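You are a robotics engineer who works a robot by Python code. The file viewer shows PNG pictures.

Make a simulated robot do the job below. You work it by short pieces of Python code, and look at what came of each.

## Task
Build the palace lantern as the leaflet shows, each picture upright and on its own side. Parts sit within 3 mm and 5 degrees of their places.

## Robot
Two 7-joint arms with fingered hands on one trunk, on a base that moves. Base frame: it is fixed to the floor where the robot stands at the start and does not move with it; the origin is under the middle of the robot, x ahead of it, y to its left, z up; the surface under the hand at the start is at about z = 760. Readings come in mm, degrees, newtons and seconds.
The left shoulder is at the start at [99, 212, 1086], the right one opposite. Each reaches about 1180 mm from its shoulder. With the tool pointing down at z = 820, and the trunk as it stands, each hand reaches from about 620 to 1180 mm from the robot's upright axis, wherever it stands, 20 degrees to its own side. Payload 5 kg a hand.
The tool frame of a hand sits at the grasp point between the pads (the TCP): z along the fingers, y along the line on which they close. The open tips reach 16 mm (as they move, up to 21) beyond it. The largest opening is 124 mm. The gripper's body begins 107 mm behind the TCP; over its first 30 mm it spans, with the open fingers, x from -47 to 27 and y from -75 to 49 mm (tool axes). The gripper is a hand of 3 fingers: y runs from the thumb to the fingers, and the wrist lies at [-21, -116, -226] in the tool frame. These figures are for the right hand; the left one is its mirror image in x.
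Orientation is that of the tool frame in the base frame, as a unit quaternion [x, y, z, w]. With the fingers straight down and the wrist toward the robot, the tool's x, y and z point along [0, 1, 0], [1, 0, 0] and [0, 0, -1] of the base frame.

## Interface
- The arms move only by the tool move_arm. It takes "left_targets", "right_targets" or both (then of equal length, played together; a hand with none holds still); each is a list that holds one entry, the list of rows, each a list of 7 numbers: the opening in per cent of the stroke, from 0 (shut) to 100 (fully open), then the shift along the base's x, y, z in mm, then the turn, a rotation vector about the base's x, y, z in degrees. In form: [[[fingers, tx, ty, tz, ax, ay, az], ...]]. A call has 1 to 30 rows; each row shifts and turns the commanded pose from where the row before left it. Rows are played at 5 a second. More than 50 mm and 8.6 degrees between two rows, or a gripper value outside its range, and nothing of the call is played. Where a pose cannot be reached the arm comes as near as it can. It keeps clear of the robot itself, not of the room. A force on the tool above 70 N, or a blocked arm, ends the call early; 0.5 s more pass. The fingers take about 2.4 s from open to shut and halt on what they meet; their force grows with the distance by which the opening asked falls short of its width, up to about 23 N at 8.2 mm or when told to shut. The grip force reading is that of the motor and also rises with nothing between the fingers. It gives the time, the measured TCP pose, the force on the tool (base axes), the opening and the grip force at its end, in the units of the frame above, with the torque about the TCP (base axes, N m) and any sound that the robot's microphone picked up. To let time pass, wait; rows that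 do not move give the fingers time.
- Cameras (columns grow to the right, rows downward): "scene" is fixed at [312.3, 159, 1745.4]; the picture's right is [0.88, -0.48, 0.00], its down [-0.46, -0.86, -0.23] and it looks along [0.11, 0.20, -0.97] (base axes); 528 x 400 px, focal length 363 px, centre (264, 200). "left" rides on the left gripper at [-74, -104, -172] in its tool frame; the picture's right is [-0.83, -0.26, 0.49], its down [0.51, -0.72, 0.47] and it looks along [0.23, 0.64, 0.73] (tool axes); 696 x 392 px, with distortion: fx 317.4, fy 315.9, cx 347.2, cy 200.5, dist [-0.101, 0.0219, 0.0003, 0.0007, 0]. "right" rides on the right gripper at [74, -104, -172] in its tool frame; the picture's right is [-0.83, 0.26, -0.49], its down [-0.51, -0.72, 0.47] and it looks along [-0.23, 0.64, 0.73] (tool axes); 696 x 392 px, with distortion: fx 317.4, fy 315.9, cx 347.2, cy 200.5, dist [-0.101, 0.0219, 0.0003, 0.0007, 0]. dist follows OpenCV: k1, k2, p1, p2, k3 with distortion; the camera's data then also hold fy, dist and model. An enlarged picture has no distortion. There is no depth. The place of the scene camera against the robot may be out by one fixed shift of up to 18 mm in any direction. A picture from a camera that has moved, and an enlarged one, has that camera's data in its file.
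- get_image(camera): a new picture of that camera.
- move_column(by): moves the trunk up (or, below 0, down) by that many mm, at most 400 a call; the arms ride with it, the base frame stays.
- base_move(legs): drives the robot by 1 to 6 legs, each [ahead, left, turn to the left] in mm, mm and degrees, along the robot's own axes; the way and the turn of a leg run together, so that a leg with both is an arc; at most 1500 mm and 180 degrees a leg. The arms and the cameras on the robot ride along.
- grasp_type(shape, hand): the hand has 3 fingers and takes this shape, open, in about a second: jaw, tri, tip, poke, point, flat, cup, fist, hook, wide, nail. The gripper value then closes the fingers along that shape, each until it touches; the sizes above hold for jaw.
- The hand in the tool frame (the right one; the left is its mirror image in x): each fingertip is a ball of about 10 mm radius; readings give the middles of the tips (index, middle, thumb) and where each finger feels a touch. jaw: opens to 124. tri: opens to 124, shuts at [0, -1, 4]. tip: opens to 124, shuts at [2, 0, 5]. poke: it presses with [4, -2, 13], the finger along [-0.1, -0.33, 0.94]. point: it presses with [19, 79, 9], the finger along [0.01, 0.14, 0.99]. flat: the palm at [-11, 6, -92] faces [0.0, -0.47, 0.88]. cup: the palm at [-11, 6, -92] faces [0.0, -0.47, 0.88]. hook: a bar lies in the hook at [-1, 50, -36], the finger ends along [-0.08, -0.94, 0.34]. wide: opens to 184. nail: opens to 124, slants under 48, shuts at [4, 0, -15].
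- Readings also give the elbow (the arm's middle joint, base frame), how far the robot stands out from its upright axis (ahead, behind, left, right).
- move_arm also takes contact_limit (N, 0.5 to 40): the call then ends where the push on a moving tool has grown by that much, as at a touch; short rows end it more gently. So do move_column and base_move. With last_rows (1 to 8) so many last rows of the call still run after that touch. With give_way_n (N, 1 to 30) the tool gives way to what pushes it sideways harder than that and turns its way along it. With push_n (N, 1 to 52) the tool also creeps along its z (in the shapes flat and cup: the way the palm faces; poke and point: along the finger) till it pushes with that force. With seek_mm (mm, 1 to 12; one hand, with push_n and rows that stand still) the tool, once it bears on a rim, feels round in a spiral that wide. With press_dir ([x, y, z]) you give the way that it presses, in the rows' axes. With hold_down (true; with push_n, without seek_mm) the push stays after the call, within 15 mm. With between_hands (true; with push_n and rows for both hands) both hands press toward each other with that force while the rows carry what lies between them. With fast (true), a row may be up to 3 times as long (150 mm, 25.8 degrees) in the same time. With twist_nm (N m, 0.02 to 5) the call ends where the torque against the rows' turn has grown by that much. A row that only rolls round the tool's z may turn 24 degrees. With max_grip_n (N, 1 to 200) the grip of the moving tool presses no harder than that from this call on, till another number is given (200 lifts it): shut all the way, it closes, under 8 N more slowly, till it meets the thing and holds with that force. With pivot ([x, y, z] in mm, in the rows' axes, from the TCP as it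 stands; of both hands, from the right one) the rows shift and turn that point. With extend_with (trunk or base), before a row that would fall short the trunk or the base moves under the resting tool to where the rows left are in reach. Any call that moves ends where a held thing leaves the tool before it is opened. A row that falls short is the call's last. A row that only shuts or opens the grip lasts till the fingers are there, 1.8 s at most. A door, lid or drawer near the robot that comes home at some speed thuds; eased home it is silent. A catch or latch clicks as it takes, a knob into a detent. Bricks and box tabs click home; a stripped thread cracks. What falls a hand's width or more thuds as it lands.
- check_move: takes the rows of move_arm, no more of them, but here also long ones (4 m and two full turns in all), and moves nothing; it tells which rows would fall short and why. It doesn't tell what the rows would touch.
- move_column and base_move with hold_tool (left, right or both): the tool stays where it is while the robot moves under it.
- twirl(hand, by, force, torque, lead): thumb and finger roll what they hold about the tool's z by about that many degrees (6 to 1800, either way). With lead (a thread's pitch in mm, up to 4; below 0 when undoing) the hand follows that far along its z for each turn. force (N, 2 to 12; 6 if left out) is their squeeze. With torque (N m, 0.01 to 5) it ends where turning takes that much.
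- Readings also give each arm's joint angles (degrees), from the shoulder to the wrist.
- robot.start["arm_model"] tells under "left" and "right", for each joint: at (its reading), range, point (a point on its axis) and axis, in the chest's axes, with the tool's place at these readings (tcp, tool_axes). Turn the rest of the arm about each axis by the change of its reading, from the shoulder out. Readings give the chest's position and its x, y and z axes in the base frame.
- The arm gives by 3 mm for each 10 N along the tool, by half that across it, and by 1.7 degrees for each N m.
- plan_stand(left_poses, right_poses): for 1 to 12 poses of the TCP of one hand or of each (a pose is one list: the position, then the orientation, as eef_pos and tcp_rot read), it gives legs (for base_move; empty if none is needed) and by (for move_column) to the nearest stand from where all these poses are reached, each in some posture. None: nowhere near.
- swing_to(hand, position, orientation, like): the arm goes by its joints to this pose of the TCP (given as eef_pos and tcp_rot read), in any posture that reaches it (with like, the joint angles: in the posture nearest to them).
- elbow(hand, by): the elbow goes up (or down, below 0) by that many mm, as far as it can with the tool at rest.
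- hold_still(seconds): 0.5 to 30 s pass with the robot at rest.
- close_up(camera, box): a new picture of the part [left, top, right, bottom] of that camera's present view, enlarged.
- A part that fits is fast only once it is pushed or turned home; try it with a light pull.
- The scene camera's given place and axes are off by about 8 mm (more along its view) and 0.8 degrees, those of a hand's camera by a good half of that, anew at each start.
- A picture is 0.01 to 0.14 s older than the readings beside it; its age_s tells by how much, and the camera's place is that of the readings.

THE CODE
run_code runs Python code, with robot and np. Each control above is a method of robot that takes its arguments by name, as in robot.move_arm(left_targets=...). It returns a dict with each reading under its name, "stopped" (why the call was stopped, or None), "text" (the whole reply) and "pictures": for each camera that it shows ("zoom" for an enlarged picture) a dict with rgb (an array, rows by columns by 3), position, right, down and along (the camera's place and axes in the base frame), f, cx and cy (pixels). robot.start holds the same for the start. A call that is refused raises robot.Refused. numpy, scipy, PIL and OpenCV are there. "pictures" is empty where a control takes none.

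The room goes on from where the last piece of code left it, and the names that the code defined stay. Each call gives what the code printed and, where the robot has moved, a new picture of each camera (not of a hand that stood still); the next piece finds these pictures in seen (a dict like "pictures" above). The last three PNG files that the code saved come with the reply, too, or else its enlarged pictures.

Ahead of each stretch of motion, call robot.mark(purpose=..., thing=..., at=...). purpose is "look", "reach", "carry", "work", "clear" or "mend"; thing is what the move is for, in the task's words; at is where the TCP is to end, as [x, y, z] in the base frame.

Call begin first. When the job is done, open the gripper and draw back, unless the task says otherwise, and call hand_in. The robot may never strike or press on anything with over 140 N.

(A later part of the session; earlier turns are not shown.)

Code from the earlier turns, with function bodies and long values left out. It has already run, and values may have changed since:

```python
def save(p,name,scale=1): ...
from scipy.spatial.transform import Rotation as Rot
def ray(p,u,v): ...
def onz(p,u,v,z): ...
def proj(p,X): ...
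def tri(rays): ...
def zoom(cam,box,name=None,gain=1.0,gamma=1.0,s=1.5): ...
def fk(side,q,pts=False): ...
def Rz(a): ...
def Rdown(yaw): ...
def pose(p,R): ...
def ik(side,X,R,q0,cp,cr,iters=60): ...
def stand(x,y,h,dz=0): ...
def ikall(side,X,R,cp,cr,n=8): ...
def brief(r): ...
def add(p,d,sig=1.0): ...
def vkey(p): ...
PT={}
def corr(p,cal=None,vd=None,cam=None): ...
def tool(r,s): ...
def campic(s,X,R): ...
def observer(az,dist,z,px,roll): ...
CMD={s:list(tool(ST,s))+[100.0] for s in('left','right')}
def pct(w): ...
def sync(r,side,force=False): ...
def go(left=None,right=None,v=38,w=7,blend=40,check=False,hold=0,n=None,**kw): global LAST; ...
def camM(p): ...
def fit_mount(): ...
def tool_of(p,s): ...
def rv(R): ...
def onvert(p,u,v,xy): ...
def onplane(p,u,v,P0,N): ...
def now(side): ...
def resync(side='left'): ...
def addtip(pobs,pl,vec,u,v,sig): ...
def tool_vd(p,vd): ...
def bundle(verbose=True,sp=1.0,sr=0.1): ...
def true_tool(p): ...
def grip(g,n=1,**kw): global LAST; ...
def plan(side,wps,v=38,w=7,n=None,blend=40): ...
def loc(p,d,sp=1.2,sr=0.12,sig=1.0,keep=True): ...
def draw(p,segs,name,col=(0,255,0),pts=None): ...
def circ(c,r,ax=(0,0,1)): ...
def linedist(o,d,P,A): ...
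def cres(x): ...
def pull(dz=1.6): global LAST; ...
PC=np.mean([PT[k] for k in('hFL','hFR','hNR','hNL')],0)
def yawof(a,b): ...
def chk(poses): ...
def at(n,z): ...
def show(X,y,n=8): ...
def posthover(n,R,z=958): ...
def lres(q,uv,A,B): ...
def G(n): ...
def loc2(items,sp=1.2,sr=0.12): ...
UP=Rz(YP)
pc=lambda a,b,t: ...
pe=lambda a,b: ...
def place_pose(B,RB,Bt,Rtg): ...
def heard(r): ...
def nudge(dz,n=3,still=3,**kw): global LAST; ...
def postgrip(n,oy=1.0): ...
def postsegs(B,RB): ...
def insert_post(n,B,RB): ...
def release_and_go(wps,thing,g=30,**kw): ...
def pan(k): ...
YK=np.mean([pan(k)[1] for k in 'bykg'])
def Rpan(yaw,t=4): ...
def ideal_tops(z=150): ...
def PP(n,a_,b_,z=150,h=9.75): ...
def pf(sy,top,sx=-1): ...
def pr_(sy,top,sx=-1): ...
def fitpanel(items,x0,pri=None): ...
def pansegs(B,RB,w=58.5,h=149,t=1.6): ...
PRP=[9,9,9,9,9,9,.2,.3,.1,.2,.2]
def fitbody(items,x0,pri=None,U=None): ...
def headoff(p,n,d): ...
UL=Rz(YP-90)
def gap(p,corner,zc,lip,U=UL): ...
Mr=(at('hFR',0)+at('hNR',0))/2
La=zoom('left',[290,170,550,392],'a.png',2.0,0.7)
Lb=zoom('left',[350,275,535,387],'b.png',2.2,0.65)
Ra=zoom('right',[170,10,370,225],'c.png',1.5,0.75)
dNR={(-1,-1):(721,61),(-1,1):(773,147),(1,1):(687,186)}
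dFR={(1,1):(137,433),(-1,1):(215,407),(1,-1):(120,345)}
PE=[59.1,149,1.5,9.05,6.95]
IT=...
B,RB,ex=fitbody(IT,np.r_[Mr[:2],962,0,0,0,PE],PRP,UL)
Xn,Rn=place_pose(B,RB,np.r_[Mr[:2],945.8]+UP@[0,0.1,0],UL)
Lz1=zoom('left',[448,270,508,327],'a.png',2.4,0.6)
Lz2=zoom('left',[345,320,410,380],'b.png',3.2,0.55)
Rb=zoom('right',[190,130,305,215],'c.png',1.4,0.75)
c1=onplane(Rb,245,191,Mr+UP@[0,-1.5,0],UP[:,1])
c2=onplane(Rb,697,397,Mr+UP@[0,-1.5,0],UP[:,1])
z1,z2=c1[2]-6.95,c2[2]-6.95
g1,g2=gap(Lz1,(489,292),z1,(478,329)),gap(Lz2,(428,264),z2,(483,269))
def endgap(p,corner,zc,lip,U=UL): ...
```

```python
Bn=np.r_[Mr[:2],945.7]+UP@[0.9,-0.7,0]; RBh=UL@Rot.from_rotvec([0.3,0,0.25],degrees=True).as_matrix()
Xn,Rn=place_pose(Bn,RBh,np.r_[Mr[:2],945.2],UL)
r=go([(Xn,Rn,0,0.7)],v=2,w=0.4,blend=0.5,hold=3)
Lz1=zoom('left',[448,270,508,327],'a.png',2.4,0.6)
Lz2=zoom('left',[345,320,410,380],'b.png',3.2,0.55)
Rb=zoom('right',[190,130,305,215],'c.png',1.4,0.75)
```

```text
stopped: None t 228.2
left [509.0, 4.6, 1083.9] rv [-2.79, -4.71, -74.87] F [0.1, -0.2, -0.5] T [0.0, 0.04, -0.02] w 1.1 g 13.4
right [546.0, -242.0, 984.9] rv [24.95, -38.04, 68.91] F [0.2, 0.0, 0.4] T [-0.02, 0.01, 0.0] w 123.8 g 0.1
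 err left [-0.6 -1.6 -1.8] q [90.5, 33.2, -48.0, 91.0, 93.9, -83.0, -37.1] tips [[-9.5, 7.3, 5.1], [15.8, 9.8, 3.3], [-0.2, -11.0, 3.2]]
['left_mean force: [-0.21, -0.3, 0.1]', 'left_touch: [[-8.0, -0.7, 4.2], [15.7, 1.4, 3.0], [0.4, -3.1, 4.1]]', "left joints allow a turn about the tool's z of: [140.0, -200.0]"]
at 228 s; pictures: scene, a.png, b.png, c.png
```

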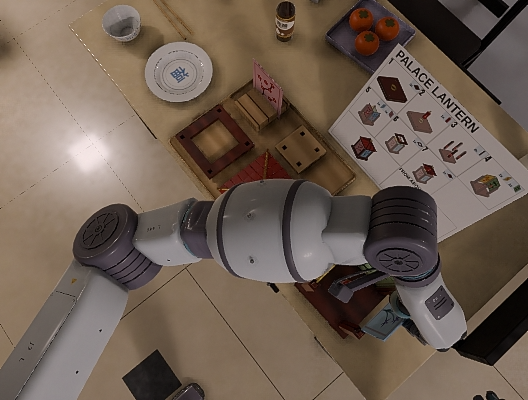

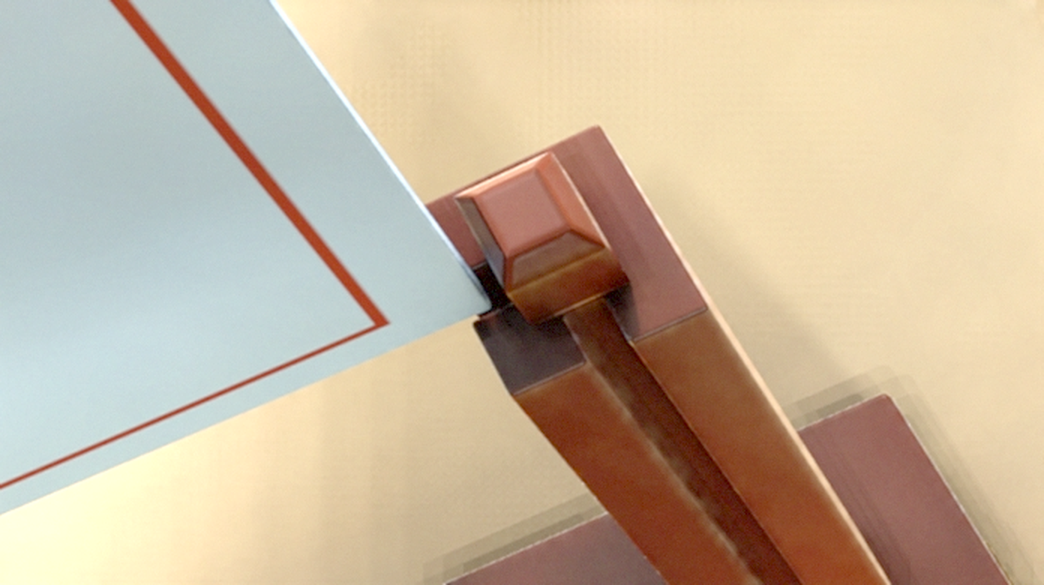

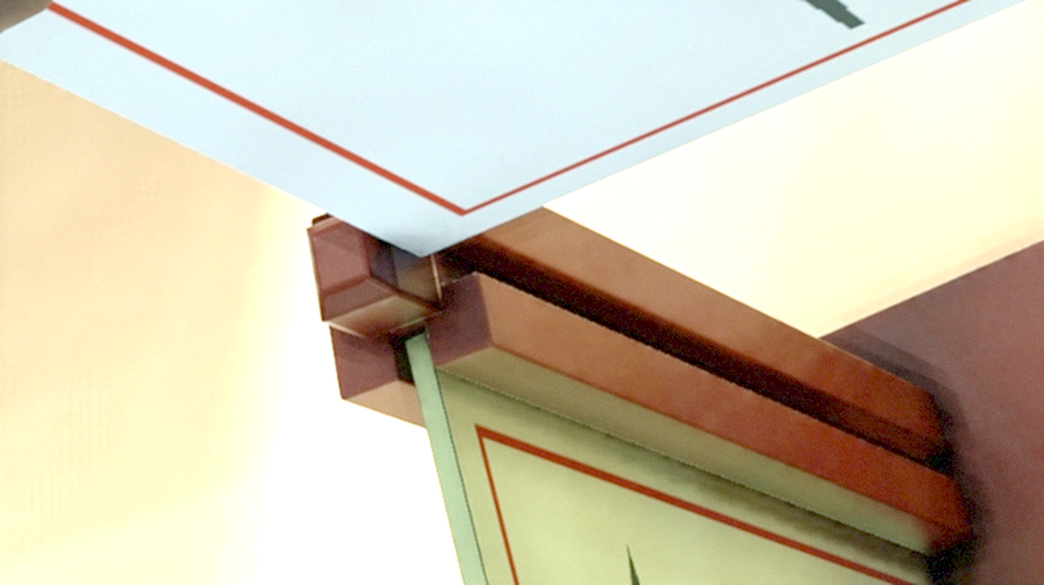

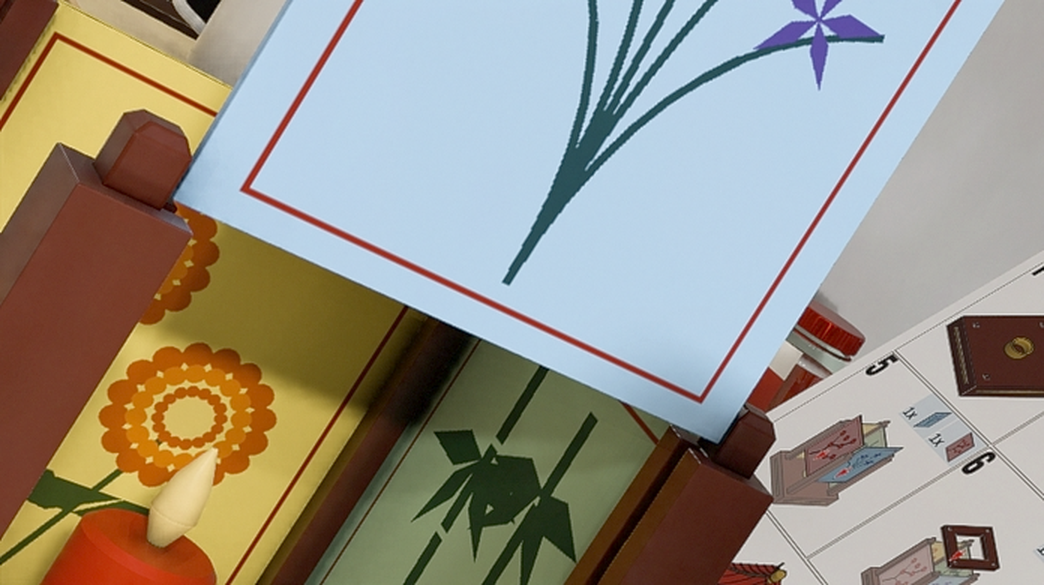

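```python
Lz1=zoom('left',[448,270,508,327],'a.png',gain=1.3,gamma=0.8)
Lz2=zoom('left',[345,320,410,380],'b.png',gain=1.3,gamma=0.8)
Rb=zoom('right',[190,130,305,215],'c.png',gain=1.2,gamma=0.8)
```

```text
at 228 s; pictures: a.png, b.png, c.png
```

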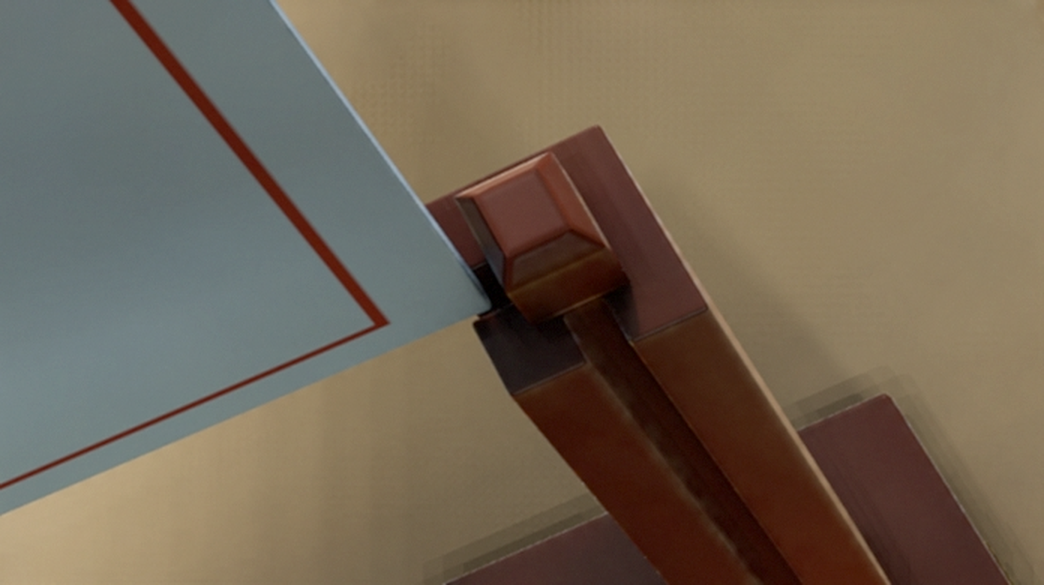

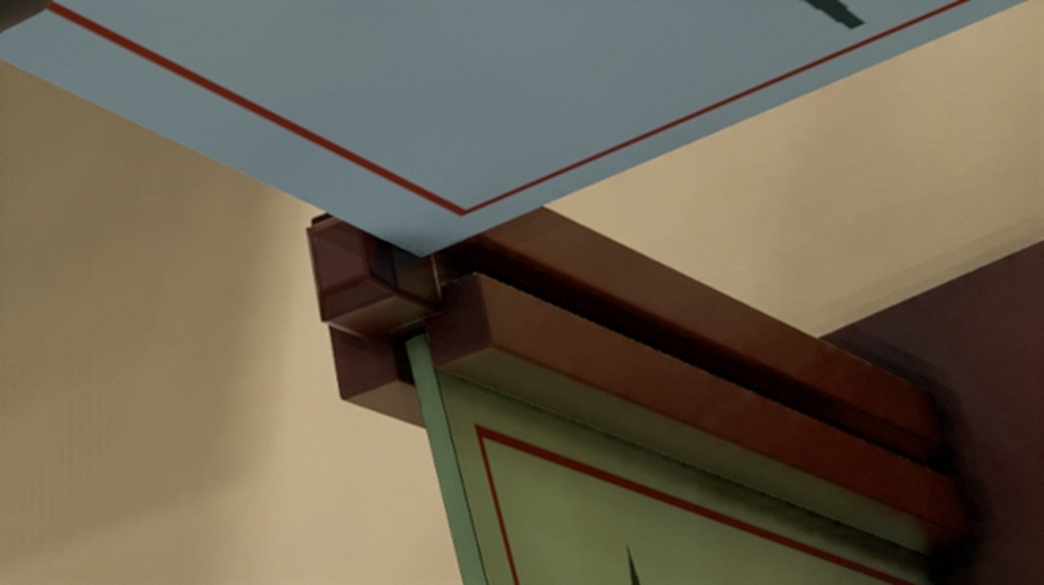

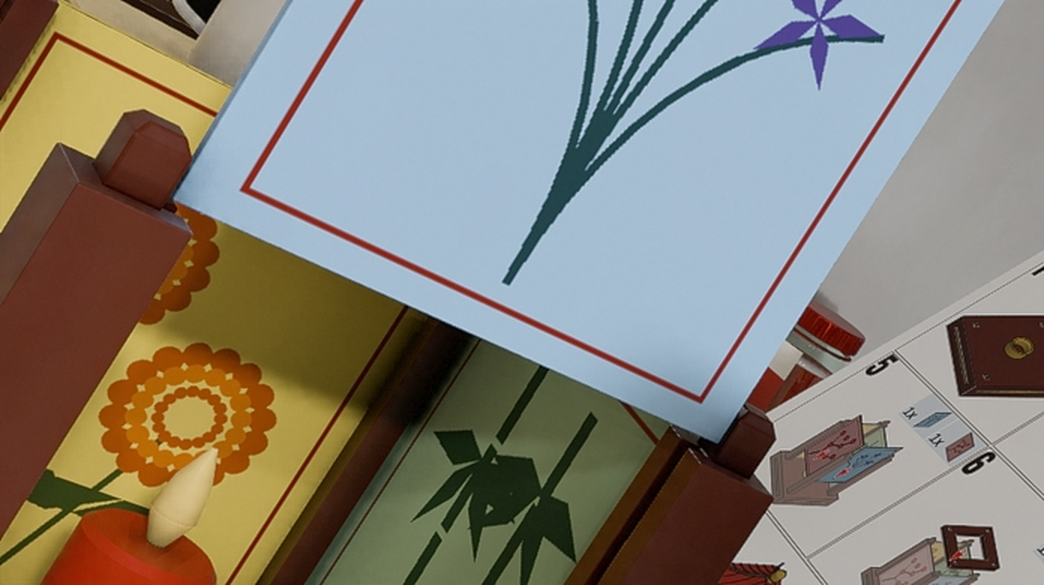

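```python
print(gap(Lz1,(492,308),944.6,(473,323)),gap(Lz2,(423,257),946.3,(479,273)))
X,R=CMD['left'][:2]
B=np.array([510.6,7.4,945.4])
D=Rz(0.9)
Xn=B+D@(X-B)+UP@[-0.6,0.2,0]
robot.mark(purpose='carry',thing='blue panel',at=[float(x) for x in Xn])
r=go([(Xn,D@R,0)],v=2,w=1,n=2,hold=2)
Lz1=zoom('left',[448,270,508,327],'a.png',gain=1.3,gamma=0.8)
Lz2=zoom('left',[345,320,410,380],'b.png',gain=1.3,gamma=0.8)
Rb=zoom('right',[190,130,305,215],'c.png',gain=1.2,gamma=0.8)
```

```text
-0.21628919054370507 2.6922537720200657
stopped: None t 229.1
left [508.1, 5.3, 1083.2] rv [-2.78, -4.7, -73.83] F [0.7, -0.5, -0.6] T [0.01, -0.01, -0.02] w 1.1 g 13.5
right [546.1, -241.9, 984.9] rv [24.95, -38.04, 68.91] F [-0.5, -0.5, -0.5] T [0.01, 0.02, -0.02] w 123.8 g 0.2
 err left [-0.9 -1.  -2.5] q [90.3, 33.5, -48.0, 91.5, 93.4, -82.5, -36.1] tips [[-9.5, 7.3, 5.1], [15.8, 9.8, 3.3], [-0.2, -11.0, 3.2]]
['left_mean force: [0.03, -0.03, 0.13]', 'left_touch: [[-8.2, 0.1, 4.3], [15.2, 1.2, 3.4], [0.5, -2.5, 3.5]]', "left joints allow a turn about the tool's z of: [140.0, -200.0]"]
at 229 s; pictures: scene, a.png, b.png, c.png
```

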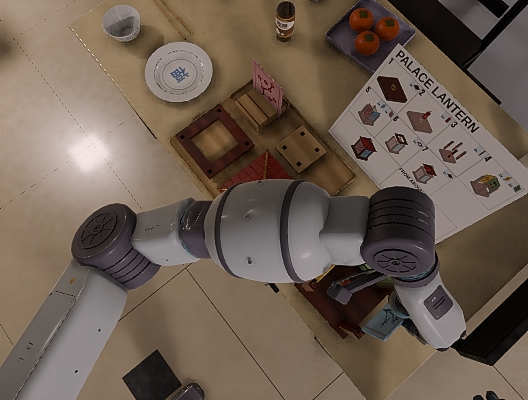

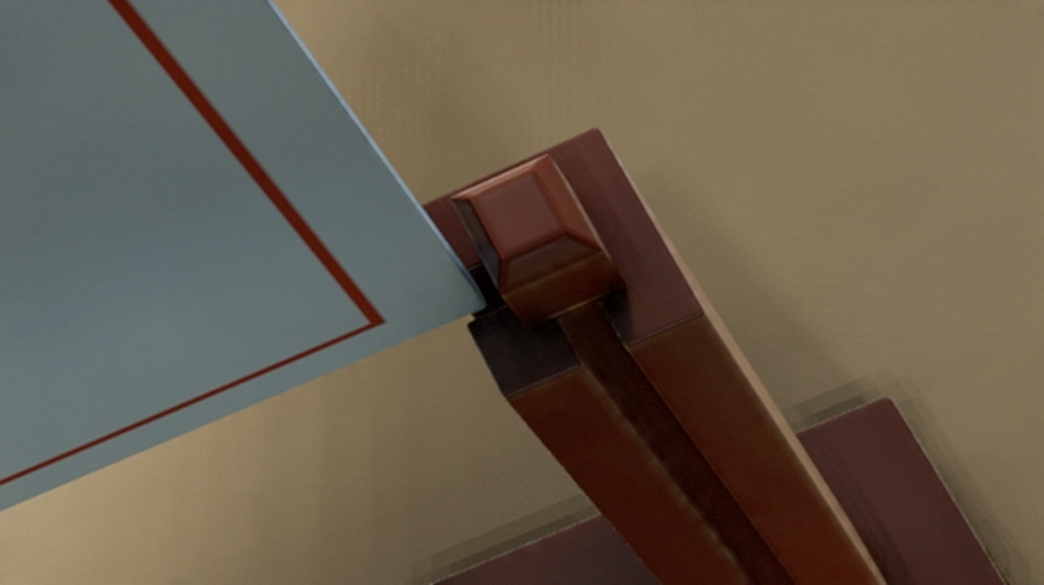

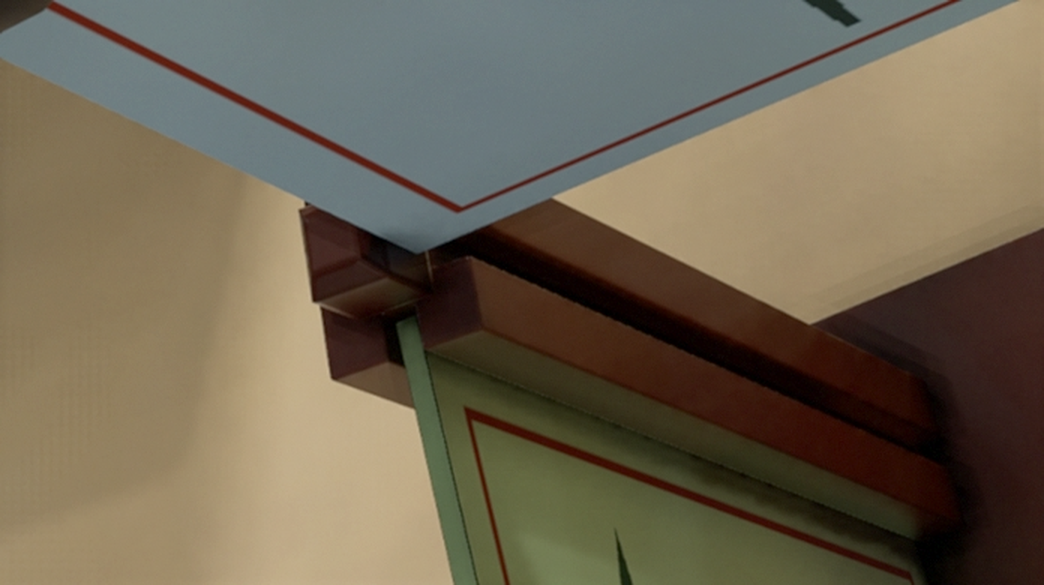

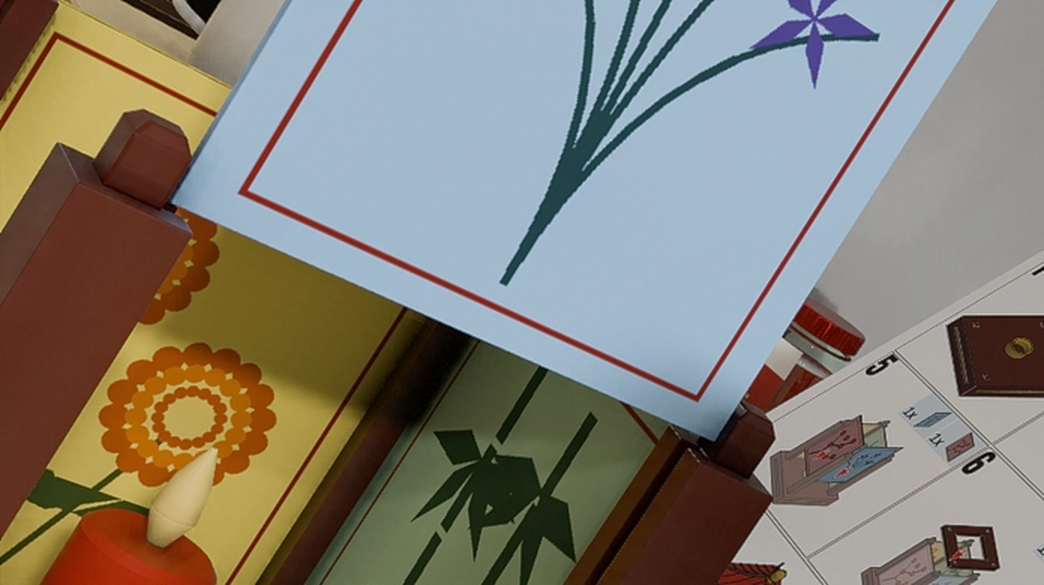

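```python
print(UL)
for z1,z2 in[(943.9,945.6),(943.2,945),(944.6,946.3)]:
    print(z1,z2,gap(Lz1,(487,308),z1,(468,324)),gap(Lz2,(419,255),z2,(470,257)))
```

```text
[[ 0.2  1.   0. ]
 [-1.   0.2 -0. ]
 [-0.   0.   1. ]]
943.9 945.6 0.17023705654352775 1.2933998897459422
943.2 945 0.43084082113214467 1.5198972336443815
944.6 946.3 -0.09036670804511665 1.029152988531174
at 229 s; pictures: none, as the robot has not moved
```

```python
loc2([(Rb,PP('NR',1,-1),(191,232)),(Rb,PP('NR',-1,-1),(78,181)),(Rb,PP('NR',-1,1),(62,143)),(Rb,PP('FR',-1,-1),(704,452)),(Rb,PP('FR',1,-1),(771,497))])
loc2([(Lz1,PP('NR',1,1),(508,398)),(Lz1,PP('NR',-1,1),(701,314)),(Lz1,PP('NR',-1,-1),(597,128)),(Lz2,PP('FR',-1,1),(484,331)),(Lz2,PP('FR',1,1),(331,378))])
V=UP[:,1]
for n,pl,ul,ur in[('NR',Lz1,(487,308),(172,203)),('FR',Lz2,(419,255),(718,445))]:
    o,d=ray(corr(pl),*ul); o2,d2=ray(corr(Rb),*ur)
    X,e=tri([(o-1.5*V,d),(o2+1.5*V,d2)])
    print(n,(UP.T@(X-at('h'+n,942.6))).round(2),e)
for n,pl,ul in [('NR',Lz1,(468,324)),('FR',Lz2,(470,257))]:
    print('lip',(UP.T@(onz(corr(pl),*ul,942.6)-at('h'+n,942.6))).round(2))
```

```text
loc right [1.9, -0.2, -0.4, -0.03, 0.05, -0.02] res [1.9, 0.9, 1.2, 0.6, -3.3, -2.8, -3.1, 10.1, 1.0, -2.8]
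loc left [0.39, -1.33, -1.59, -0.07, 0.12, 0.14] res [-3.7, 0.2, 2.4, -0.3, -0.3, 0.1, -1.0, -8.1, 2.4, 8.4]
NR [7.3 0.5 1. ] [0.1, 0.1]
FR [-4.3 -0.6  2.6] [0.9, 0.9]
lip [9.6 2.3 0. ]
lip [-10.1   2.8   0. ]
at 229 s; pictures: none, as the robot has not moved
```

```python
X,R=CMD['left'][:2]
B=np.array([510.6,7.4,944.5])
D=Rz(0.45)
X1=B+D@(X-B)+UP@[-0.9,0.1,0]
X2=X1+[0,0,-1.3]
robot.mark(purpose='carry',thing='blue panel',at=[float(x) for x in X2])
r=go([(X1,D@R,0),(X2,D@R,0)],v=1,w=1,n=3,blend=0.3,hold=2,contact_limit=2.5)
Lz1=zoom('left',[448,270,508,327],'a.png',gain=1.3,gamma=0.8)
Lz2=zoom('left',[345,320,410,380],'b.png',gain=1.3,gamma=0.8)
Rb=zoom('right',[190,130,305,215],'c.png',gain=1.2,gamma=0.8)
```

```text
stopped: None t 230.3
left [508.1, 4.4, 1082.6] rv [-2.78, -4.69, -73.49] F [0.3, 0.1, 0.1] T [-0.04, 0.04, 0.0] w 1.1 g 13.0
right [546.0, -241.9, 984.9] rv [24.95, -38.04, 68.91] F [-0.6, 0.2, -0.3] T [0.0, -0.01, -0.03] w 123.8 g 0.1
 err left [-0.  -1.7 -1.8] q [90.3, 33.8, -48.7, 91.8, 93.5, -81.7, -35.6] tips [[-9.5, 7.3, 5.1], [15.8, 9.8, 3.3], [-0.2, -11.0, 3.2]]
['left_mean force: [-0.33, -0.14, -0.46]', 'left_touch: [[-7.6, -0.4, 4.0], [16.8, 0.5, 2.6], [0.1, -3.3, 3.8]]', "left joints allow a turn about the tool's z of: [140.0, -200.0]"]
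at 230 s; pictures: scene, a.png, b.png, c.png
```

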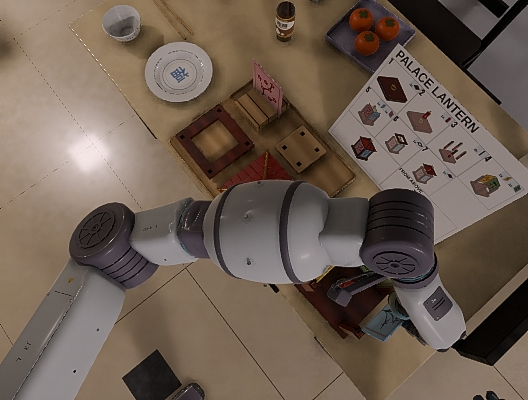

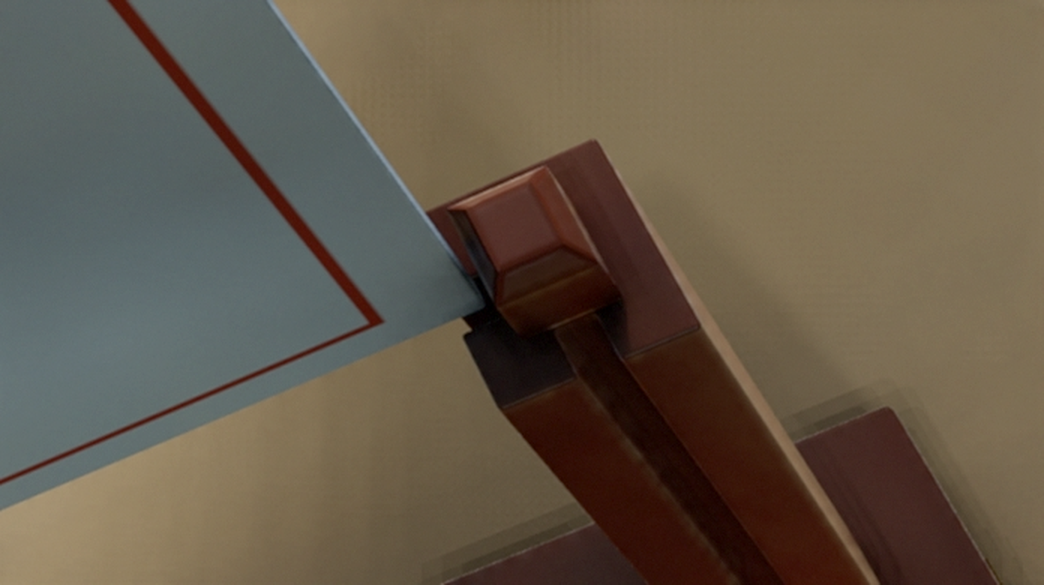

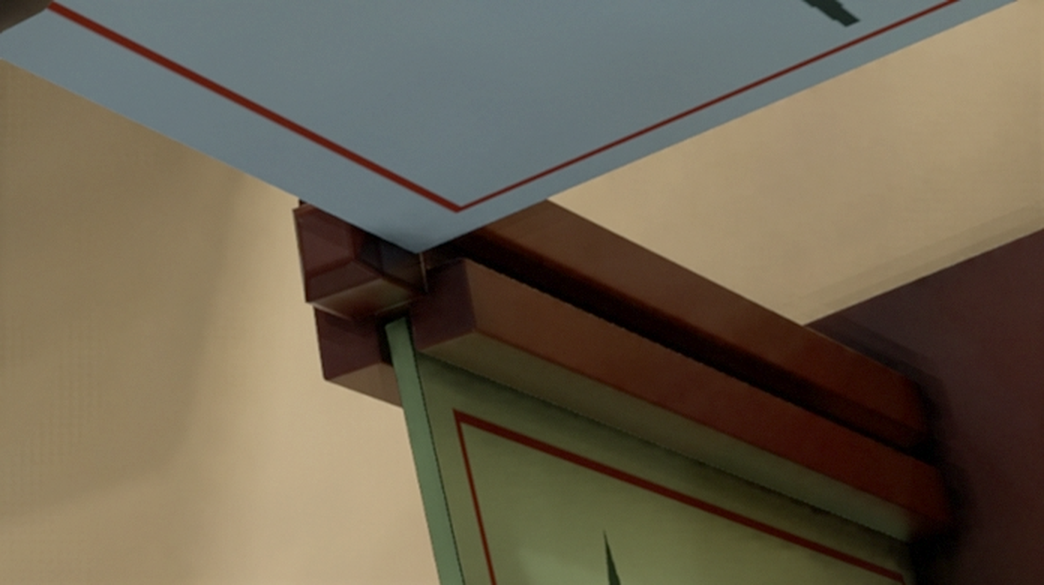

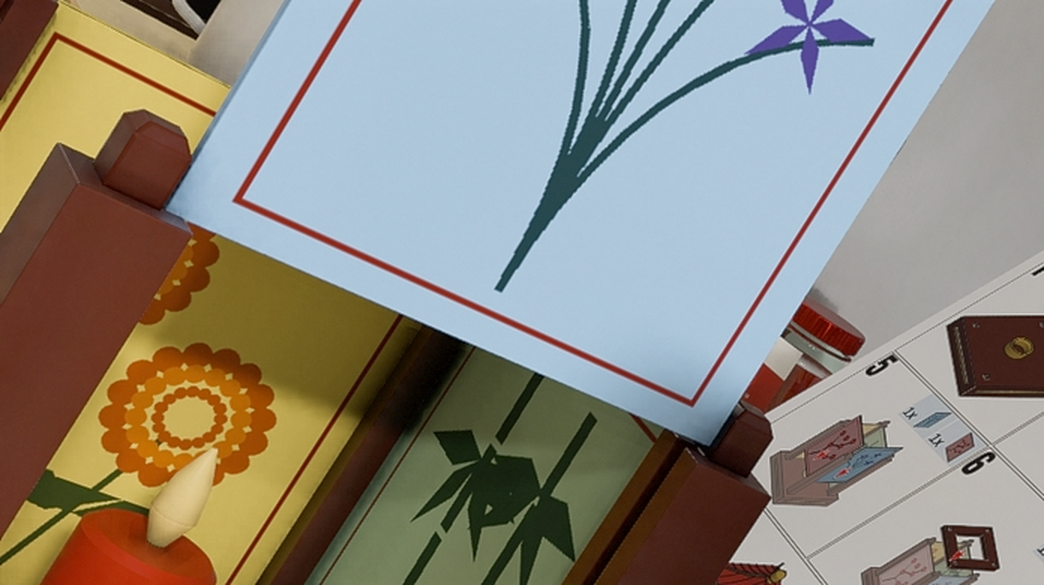

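```python
loc2([(Rb,PP('NR',1,-1),(191,232)),(Rb,PP('NR',-1,-1),(78,181)),(Rb,PP('NR',-1,1),(62,143)),(Rb,PP('FR',-1,-1),(702,452)),(Rb,PP('FR',1,-1),(769,497))])
loc2([(Lz1,PP('NR',1,1),(503,409)),(Lz1,PP('NR',-1,1),(697,326)),(Lz1,PP('NR',-1,-1),(595,139)),(Lz2,PP('FR',-1,1),(477,333)),(Lz2,PP('FR',1,1),(324,379))])
for n,pl,ul,ur in[('NR',Lz1,(486,308),(164,211)),('FR',Lz2,(418,255),(712,449))]:
    o,d=ray(corr(pl),*ul); o2,d2=ray(corr(Rb),*ur)
    X,e=tri([(o-1.5*V,d),(o2+1.5*V,d2)])
    print(n,(UP.T@(X-at('h'+n,942.6))).round(2),e)
for n,pl,ul in [('NR',Lz1,(463,336)),('FR',Lz2,(464,258))]:
    print('lip',(UP.T@(onz(corr(pl),*ul,942.6)-at('h'+n,942.6))).round(2))
Rc=zoom('right',[255,180,285,205],'c.png',gain=1.6,gamma=0.7)
Lc=zoom('left',[362,338,386,356],'b.png',gain=2.2,gamma=0.7)
```

```text
loc right [1.77, -0.87, -0.27, -0.03, 0.01, -0.04] res [1.5, 0.9, 1.1, 0.7, -3.4, -2.8, -2.5, 9.9, 1.5, -3.0]
loc left [0.06, 0.42, -1.05, 0.01, 0.1, 0.11] res [-3.2, 0.1, 3.0, 0.1, -0.4, -0.1, -1.1, -8.4, 2.1, 7.7]
NR [ 6.6 -0.8 -0.5] [0.1, 0.1]
FR [-4.7 -0.8  1.5] [0.7, 0.7]
lip [9.8 2.4 0. ]
lip [-10.2   2.8   0. ]
at 230 s; pictures: c.png, b.png
```

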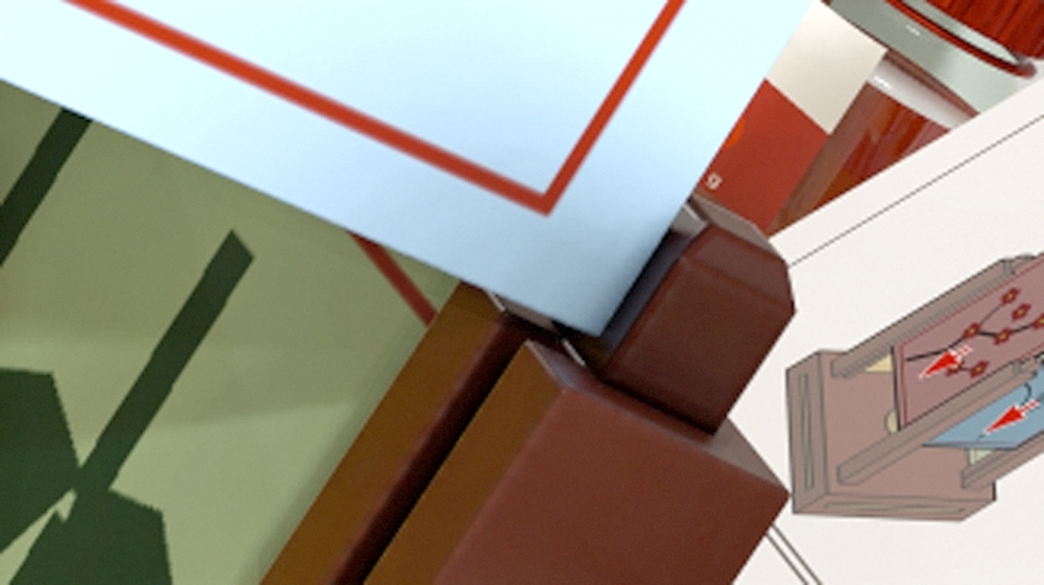

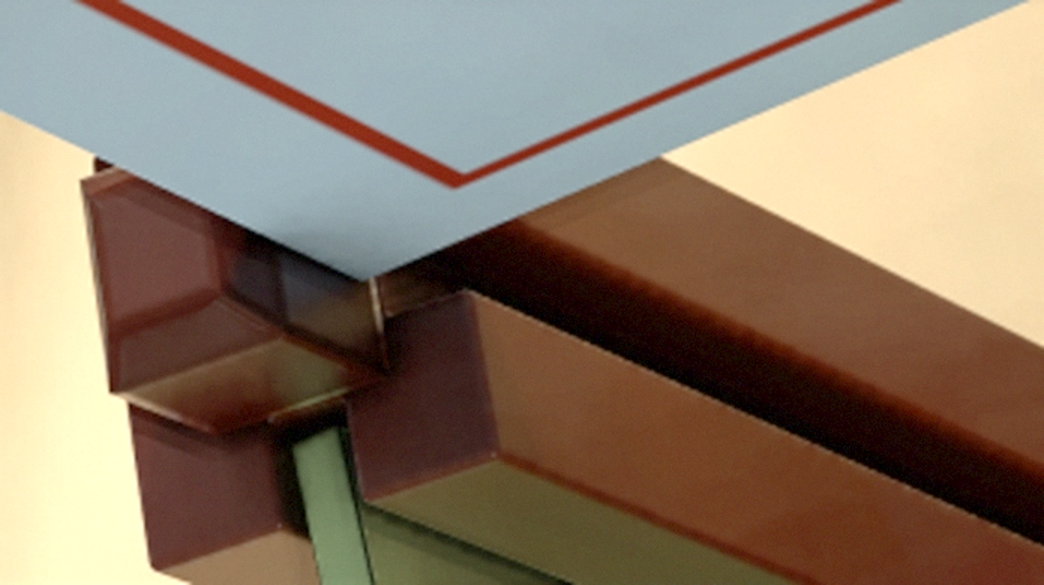

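```python
X,R=CMD['left'][:2]
X1=X+UP@[-0.3,0.85,0]
X2=X1+[0,0,-5]
robot.mark(purpose='work',thing='blue panel',at=[float(x) for x in X2])
r=go([(X1,R,0,0.5),(X2,R,0,1.3)],v=1,w=1,blend=0.3,hold=2,contact_limit=2.5)
Lz1=zoom('left',[448,270,508,327],'a.png',gain=1.3,gamma=0.8)
Lz2=zoom('left',[345,320,410,380],'b.png',gain=1.3,gamma=0.8)
Rb=zoom('right',[190,130,305,215],'c.png',gain=1.2,gamma=0.8)
```

```text
stopped: None t 232.5
left [505.7, 7.3, 1079.1] rv [-2.78, -4.69, -73.49] F [0.2, 0.2, -0.8] T [-0.02, -0.04, -0.01] w 1.2 g 13.0
right [546.0, -241.9, 985.0] rv [24.95, -38.04, 68.91] F [-0.3, -0.2, 0.3] T [0.02, -0.01, 0.0] w 123.8 g 0.0
 err left [-1.9  0.4 -0.3] q [89.9, 34.1, -48.7, 92.0, 93.4, -81.5, -35.9] tips [[-9.5, 7.3, 5.1], [15.8, 9.8, 3.3], [-0.2, -11.0, 3.2]]
['left_mean force: [0.04, 0.11, -0.42]', 'left_touch: [[-7.4, 0.8, 3.8], [15.7, 0.7, 4.2], [0.3, -3.2, 4.2]]', "left joints allow a turn about the tool's z of: [140.0, -200.0]"]
at 233 s; pictures: scene, left, a.png, b.png, c.png
```

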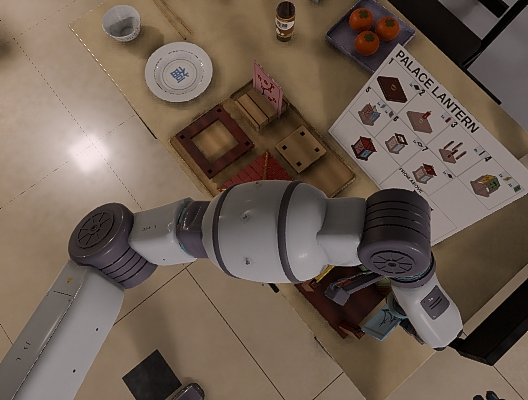

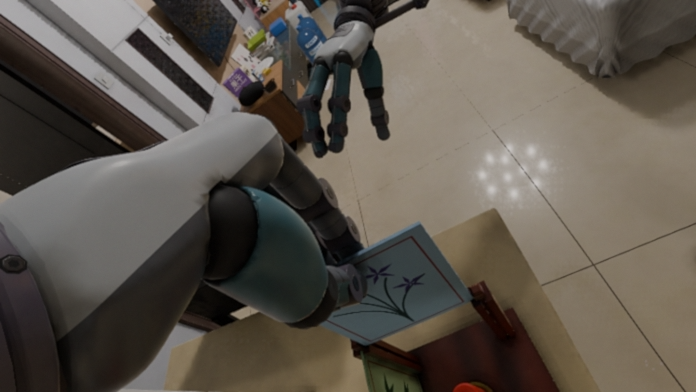

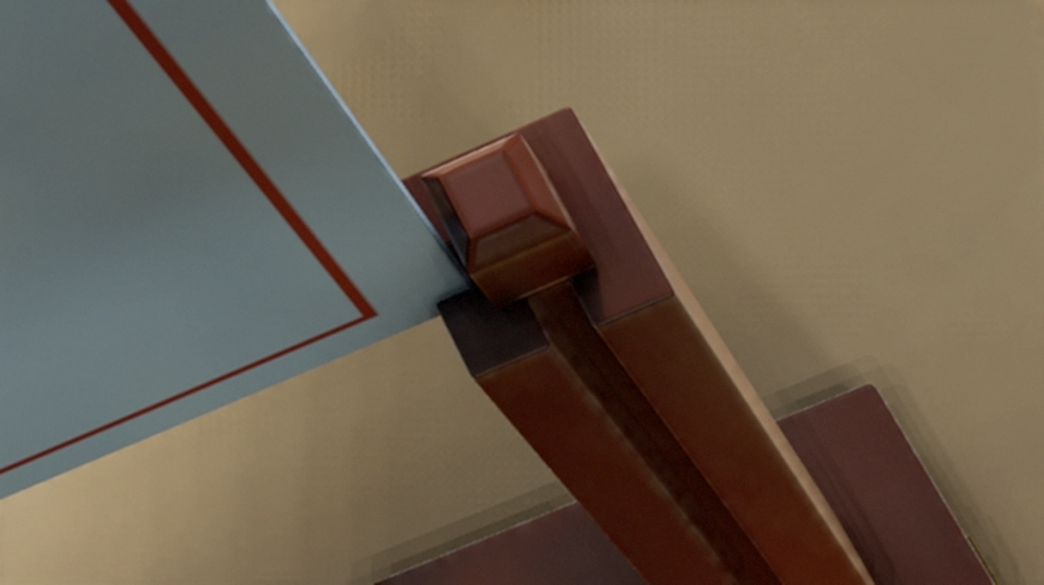

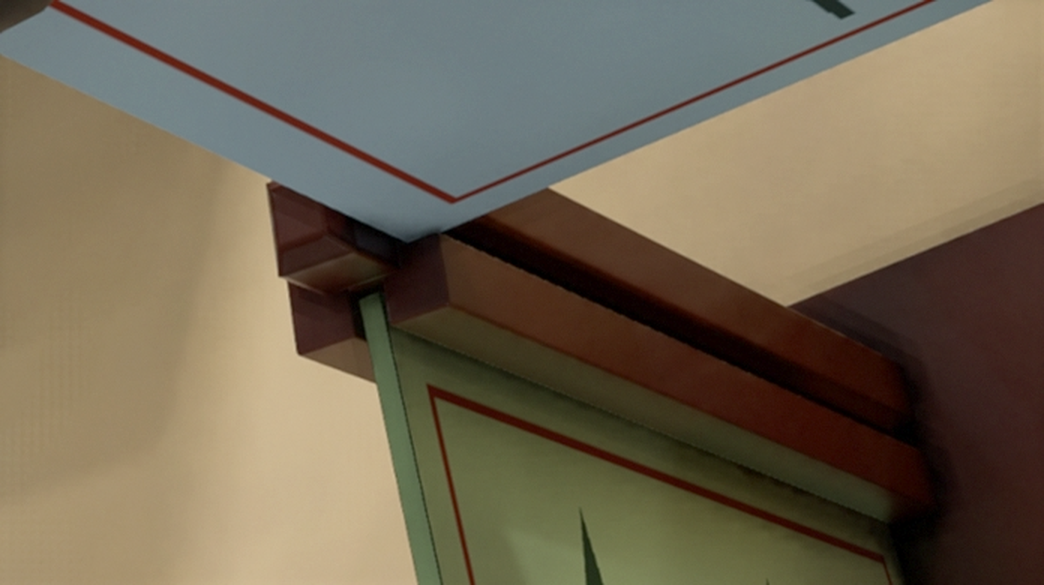

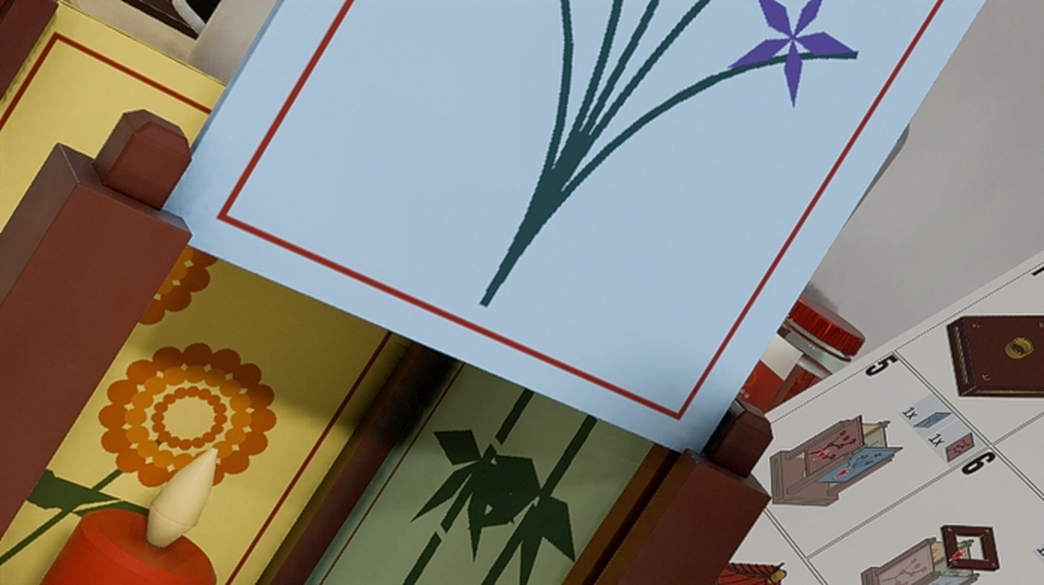

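```python
X,R=CMD['left'][:2]
B=np.array([510.6,7.4,938.3])
D=Rot.from_rotvec(V*0.8,degrees=True).as_matrix()
X1=B+D@(X-B)
Xe=X1+[0,0,-(938.3-PC[2])-3]
robot.mark(purpose='work',thing='blue panel',at=[float(x) for x in Xe])
r=go([(X1+[0,0,-20],D@R,0,4),(Xe+[0,0,12],D@R,0,9),(Xe,D@R,0,3)],v=8,w=1,blend=2,hold=2,contact_limit=7)
print(Xe)
Rb=zoom('right',[60,30,330,300],'c.png',gain=1.2,gamma=0.8)
```

```text
stopped: None t 240.1
left [509.2, 5.8, 932.5] rv [-3.39, -4.26, -73.49] F [-0.4, -0.2, 4.0] T [-0.02, 0.01, -0.03] w 0.8 g 13.3
right [545.7, -242.1, 985.0] rv [24.95, -38.04, 68.91] F [-0.8, -0.5, 0.4] T [-0.01, 0.01, -0.01] w 123.8 g 0.0
 err left [-0.3 -1.6  2. ] q [80.1, 33.9, -51.3, 89.2, 89.2, -74.0, -43.8] tips [[-8.2, 6.7, 3.9], [16.1, 8.7, 3.6], [0.2, -9.6, 3.1]]
['left_mean force: [-0.39, 0.0, 3.51]', 'left_touch: [[-7.4, 0.2, 3.8], [16.7, 0.9, 4.9], [0.1, -2.2, 4.4]]', "left joints allow a turn about the tool's z of: [140.0, -190.0]"]
[509.5   7.4 930.5]
at 240 s; pictures: scene, left, c.png
```

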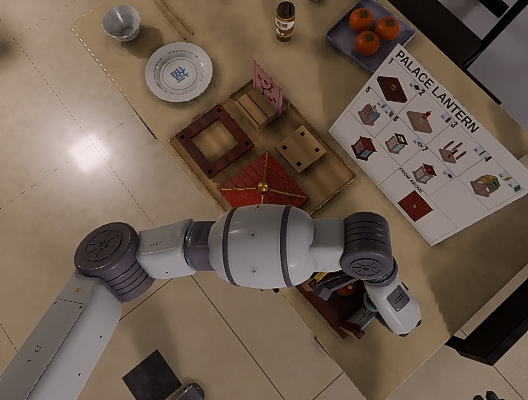

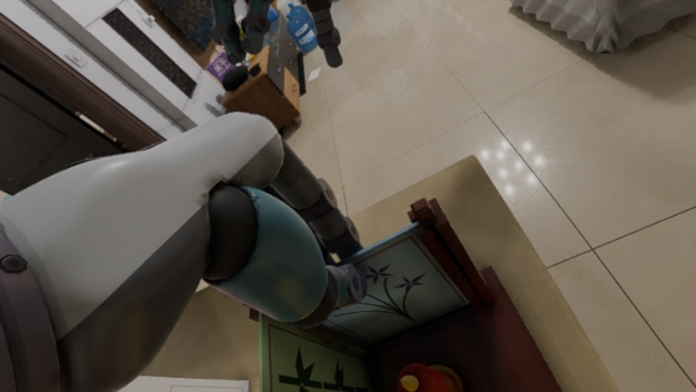

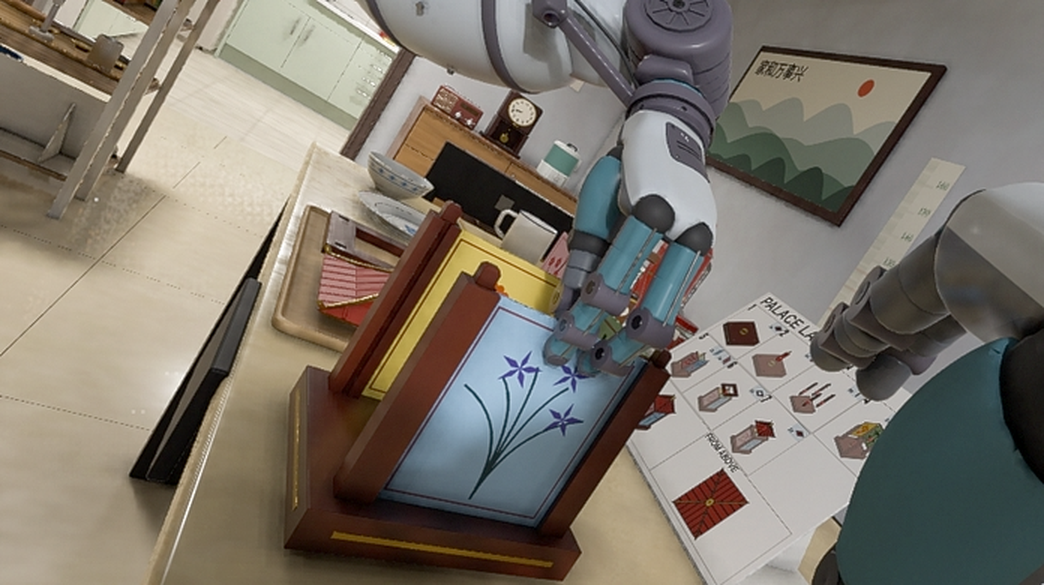

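```python
X,R=CMD['left'][:2]
robot.mark(purpose='clear',thing='blue panel',at=[float(x) for x in X+[0,0,70]])
r=go([(X+[0,0,2.5],R,pct(18))],n=2,hold=1)
C=pan('k')[0]+Rz(YK)@[2,0,0]; Rk=Rpan(YK,4.4)
Xg=C-[0,0,12]-Rk@[0,-0.6,4.2]
Xh=Xg+[0,0,42]
X,R=CMD['left'][:2]
W=[(X+[0,0,60],R,pct(18),22),(X+[10,120,95],Rz(18)@R,pct(18)),(Xh+[-10,-90,70],Rz(-10)@Rk,pct(18)),(Xh+[0,0,25],Rk,pct(18),30),(Xh,Rk,pct(18),15)]
go(W,v=42,w=7.5,blend=25,check=True)
print(Xg,Xh)
```

```text
stopped: None t 241.2
left [509.1, 5.8, 932.9] rv [-3.47, -4.17, -73.49] F [-0.4, -0.9, -0.6] T [-0.01, 0.0, 0.03] w 13.9 g 0.0
right [546.0, -242.0, 985.1] rv [24.95, -38.04, 68.91] F [0.2, 0.0, -0.3] T [0.0, -0.01, -0.01] w 123.8 g 0.2
 err left [-0.4 -1.6 -0.1] q [80.2, 33.9, -51.3, 89.2, 89.2, -74.1, -43.7] tips [[-8.3, 14.6, 5.1], [15.7, 15.3, 5.2], [0.2, -18.5, 2.8]]
["left joints allow a turn about the tool's z of: [140.0, -190.0]"]
23 every row is in reach
left fingertips at the last pose, as now bent (base frame): [[592.0, 612.0, 945.0], [588.0, 636.0, 946.0], [558.0, 614.0, 945.0]]
[575.7 617.8 909.7] [575.7 617.8 951.7]
at 241 s; pictures: scene, left
```

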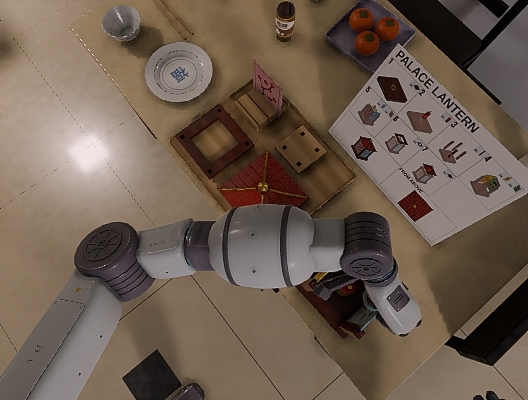

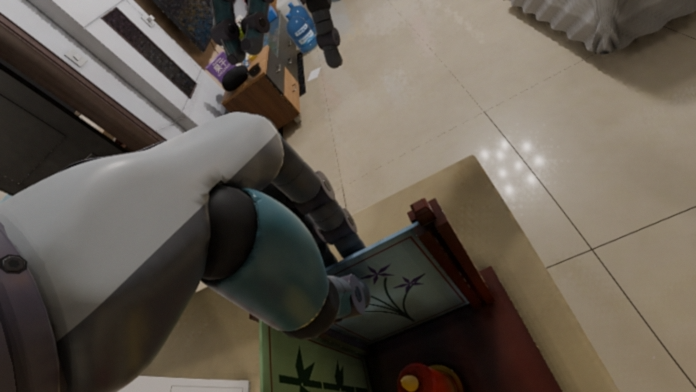

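```python
robot.mark(purpose='reach',thing='pink panel',at=[float(x) for x in Xg])
r=go(W,v=42,w=7.5,blend=25,hold=1)
Lp=zoom('left',[300,200,520,392],'a.png',gain=1.2,gamma=0.8)
draw(Lp,[np.array([PT['kTL'],PT['kTR']])],'a.png')
Rb=zoom('right',[60,100,330,300],'c.png',gain=1.2,gamma=0.8)
print([k for k in PT])
```

```text
stopped: None t 246.4
left [575.1, 616.7, 950.2] rv [0.24, -4.63, 10.63] F [-1.0, 0.3, -0.2] T [0.03, 0.01, 0.02] w 18.5 g 0.0
right [546.0, -242.0, 985.0] rv [24.95, -38.04, 68.91] F [0.2, -0.5, 0.0] T [0.02, -0.01, -0.01] w 123.8 g 0.0
 err left [-0.6 -1.1 -1.5] q [87.7, 48.3, -42.0, 46.8, 68.1, -55.6, -14.0] tips [[-7.7, 17.7, 6.4], [16.2, 17.9, 5.1], [0.4, -19.8, 2.3]]
["left joints allow a turn about the tool's z of: [20.0, -100.0]"]
['bTL', 'bTR', 'cFL', 'cFR', 'cNL', 'cNR', 'fFL', 'fFR', 'fNL', 'fNR', 'fiFL', 'fiFR', 'fiNL', 'fiNR', 'flame', 'gTL', 'gTR', 'hFL', 'hFR', 'hNL', 'hNR', 'holdFR', 'holdNL', 'holdNR', 'kTL', 'kTR', 'pA', 'pB', 'pC', 'pD', 'rFL', 'rFR', 'rNL', 'rNR', 'ring', 'yTL', 'yTR']
at 246 s; pictures: scene, left, a.png, c.png
```

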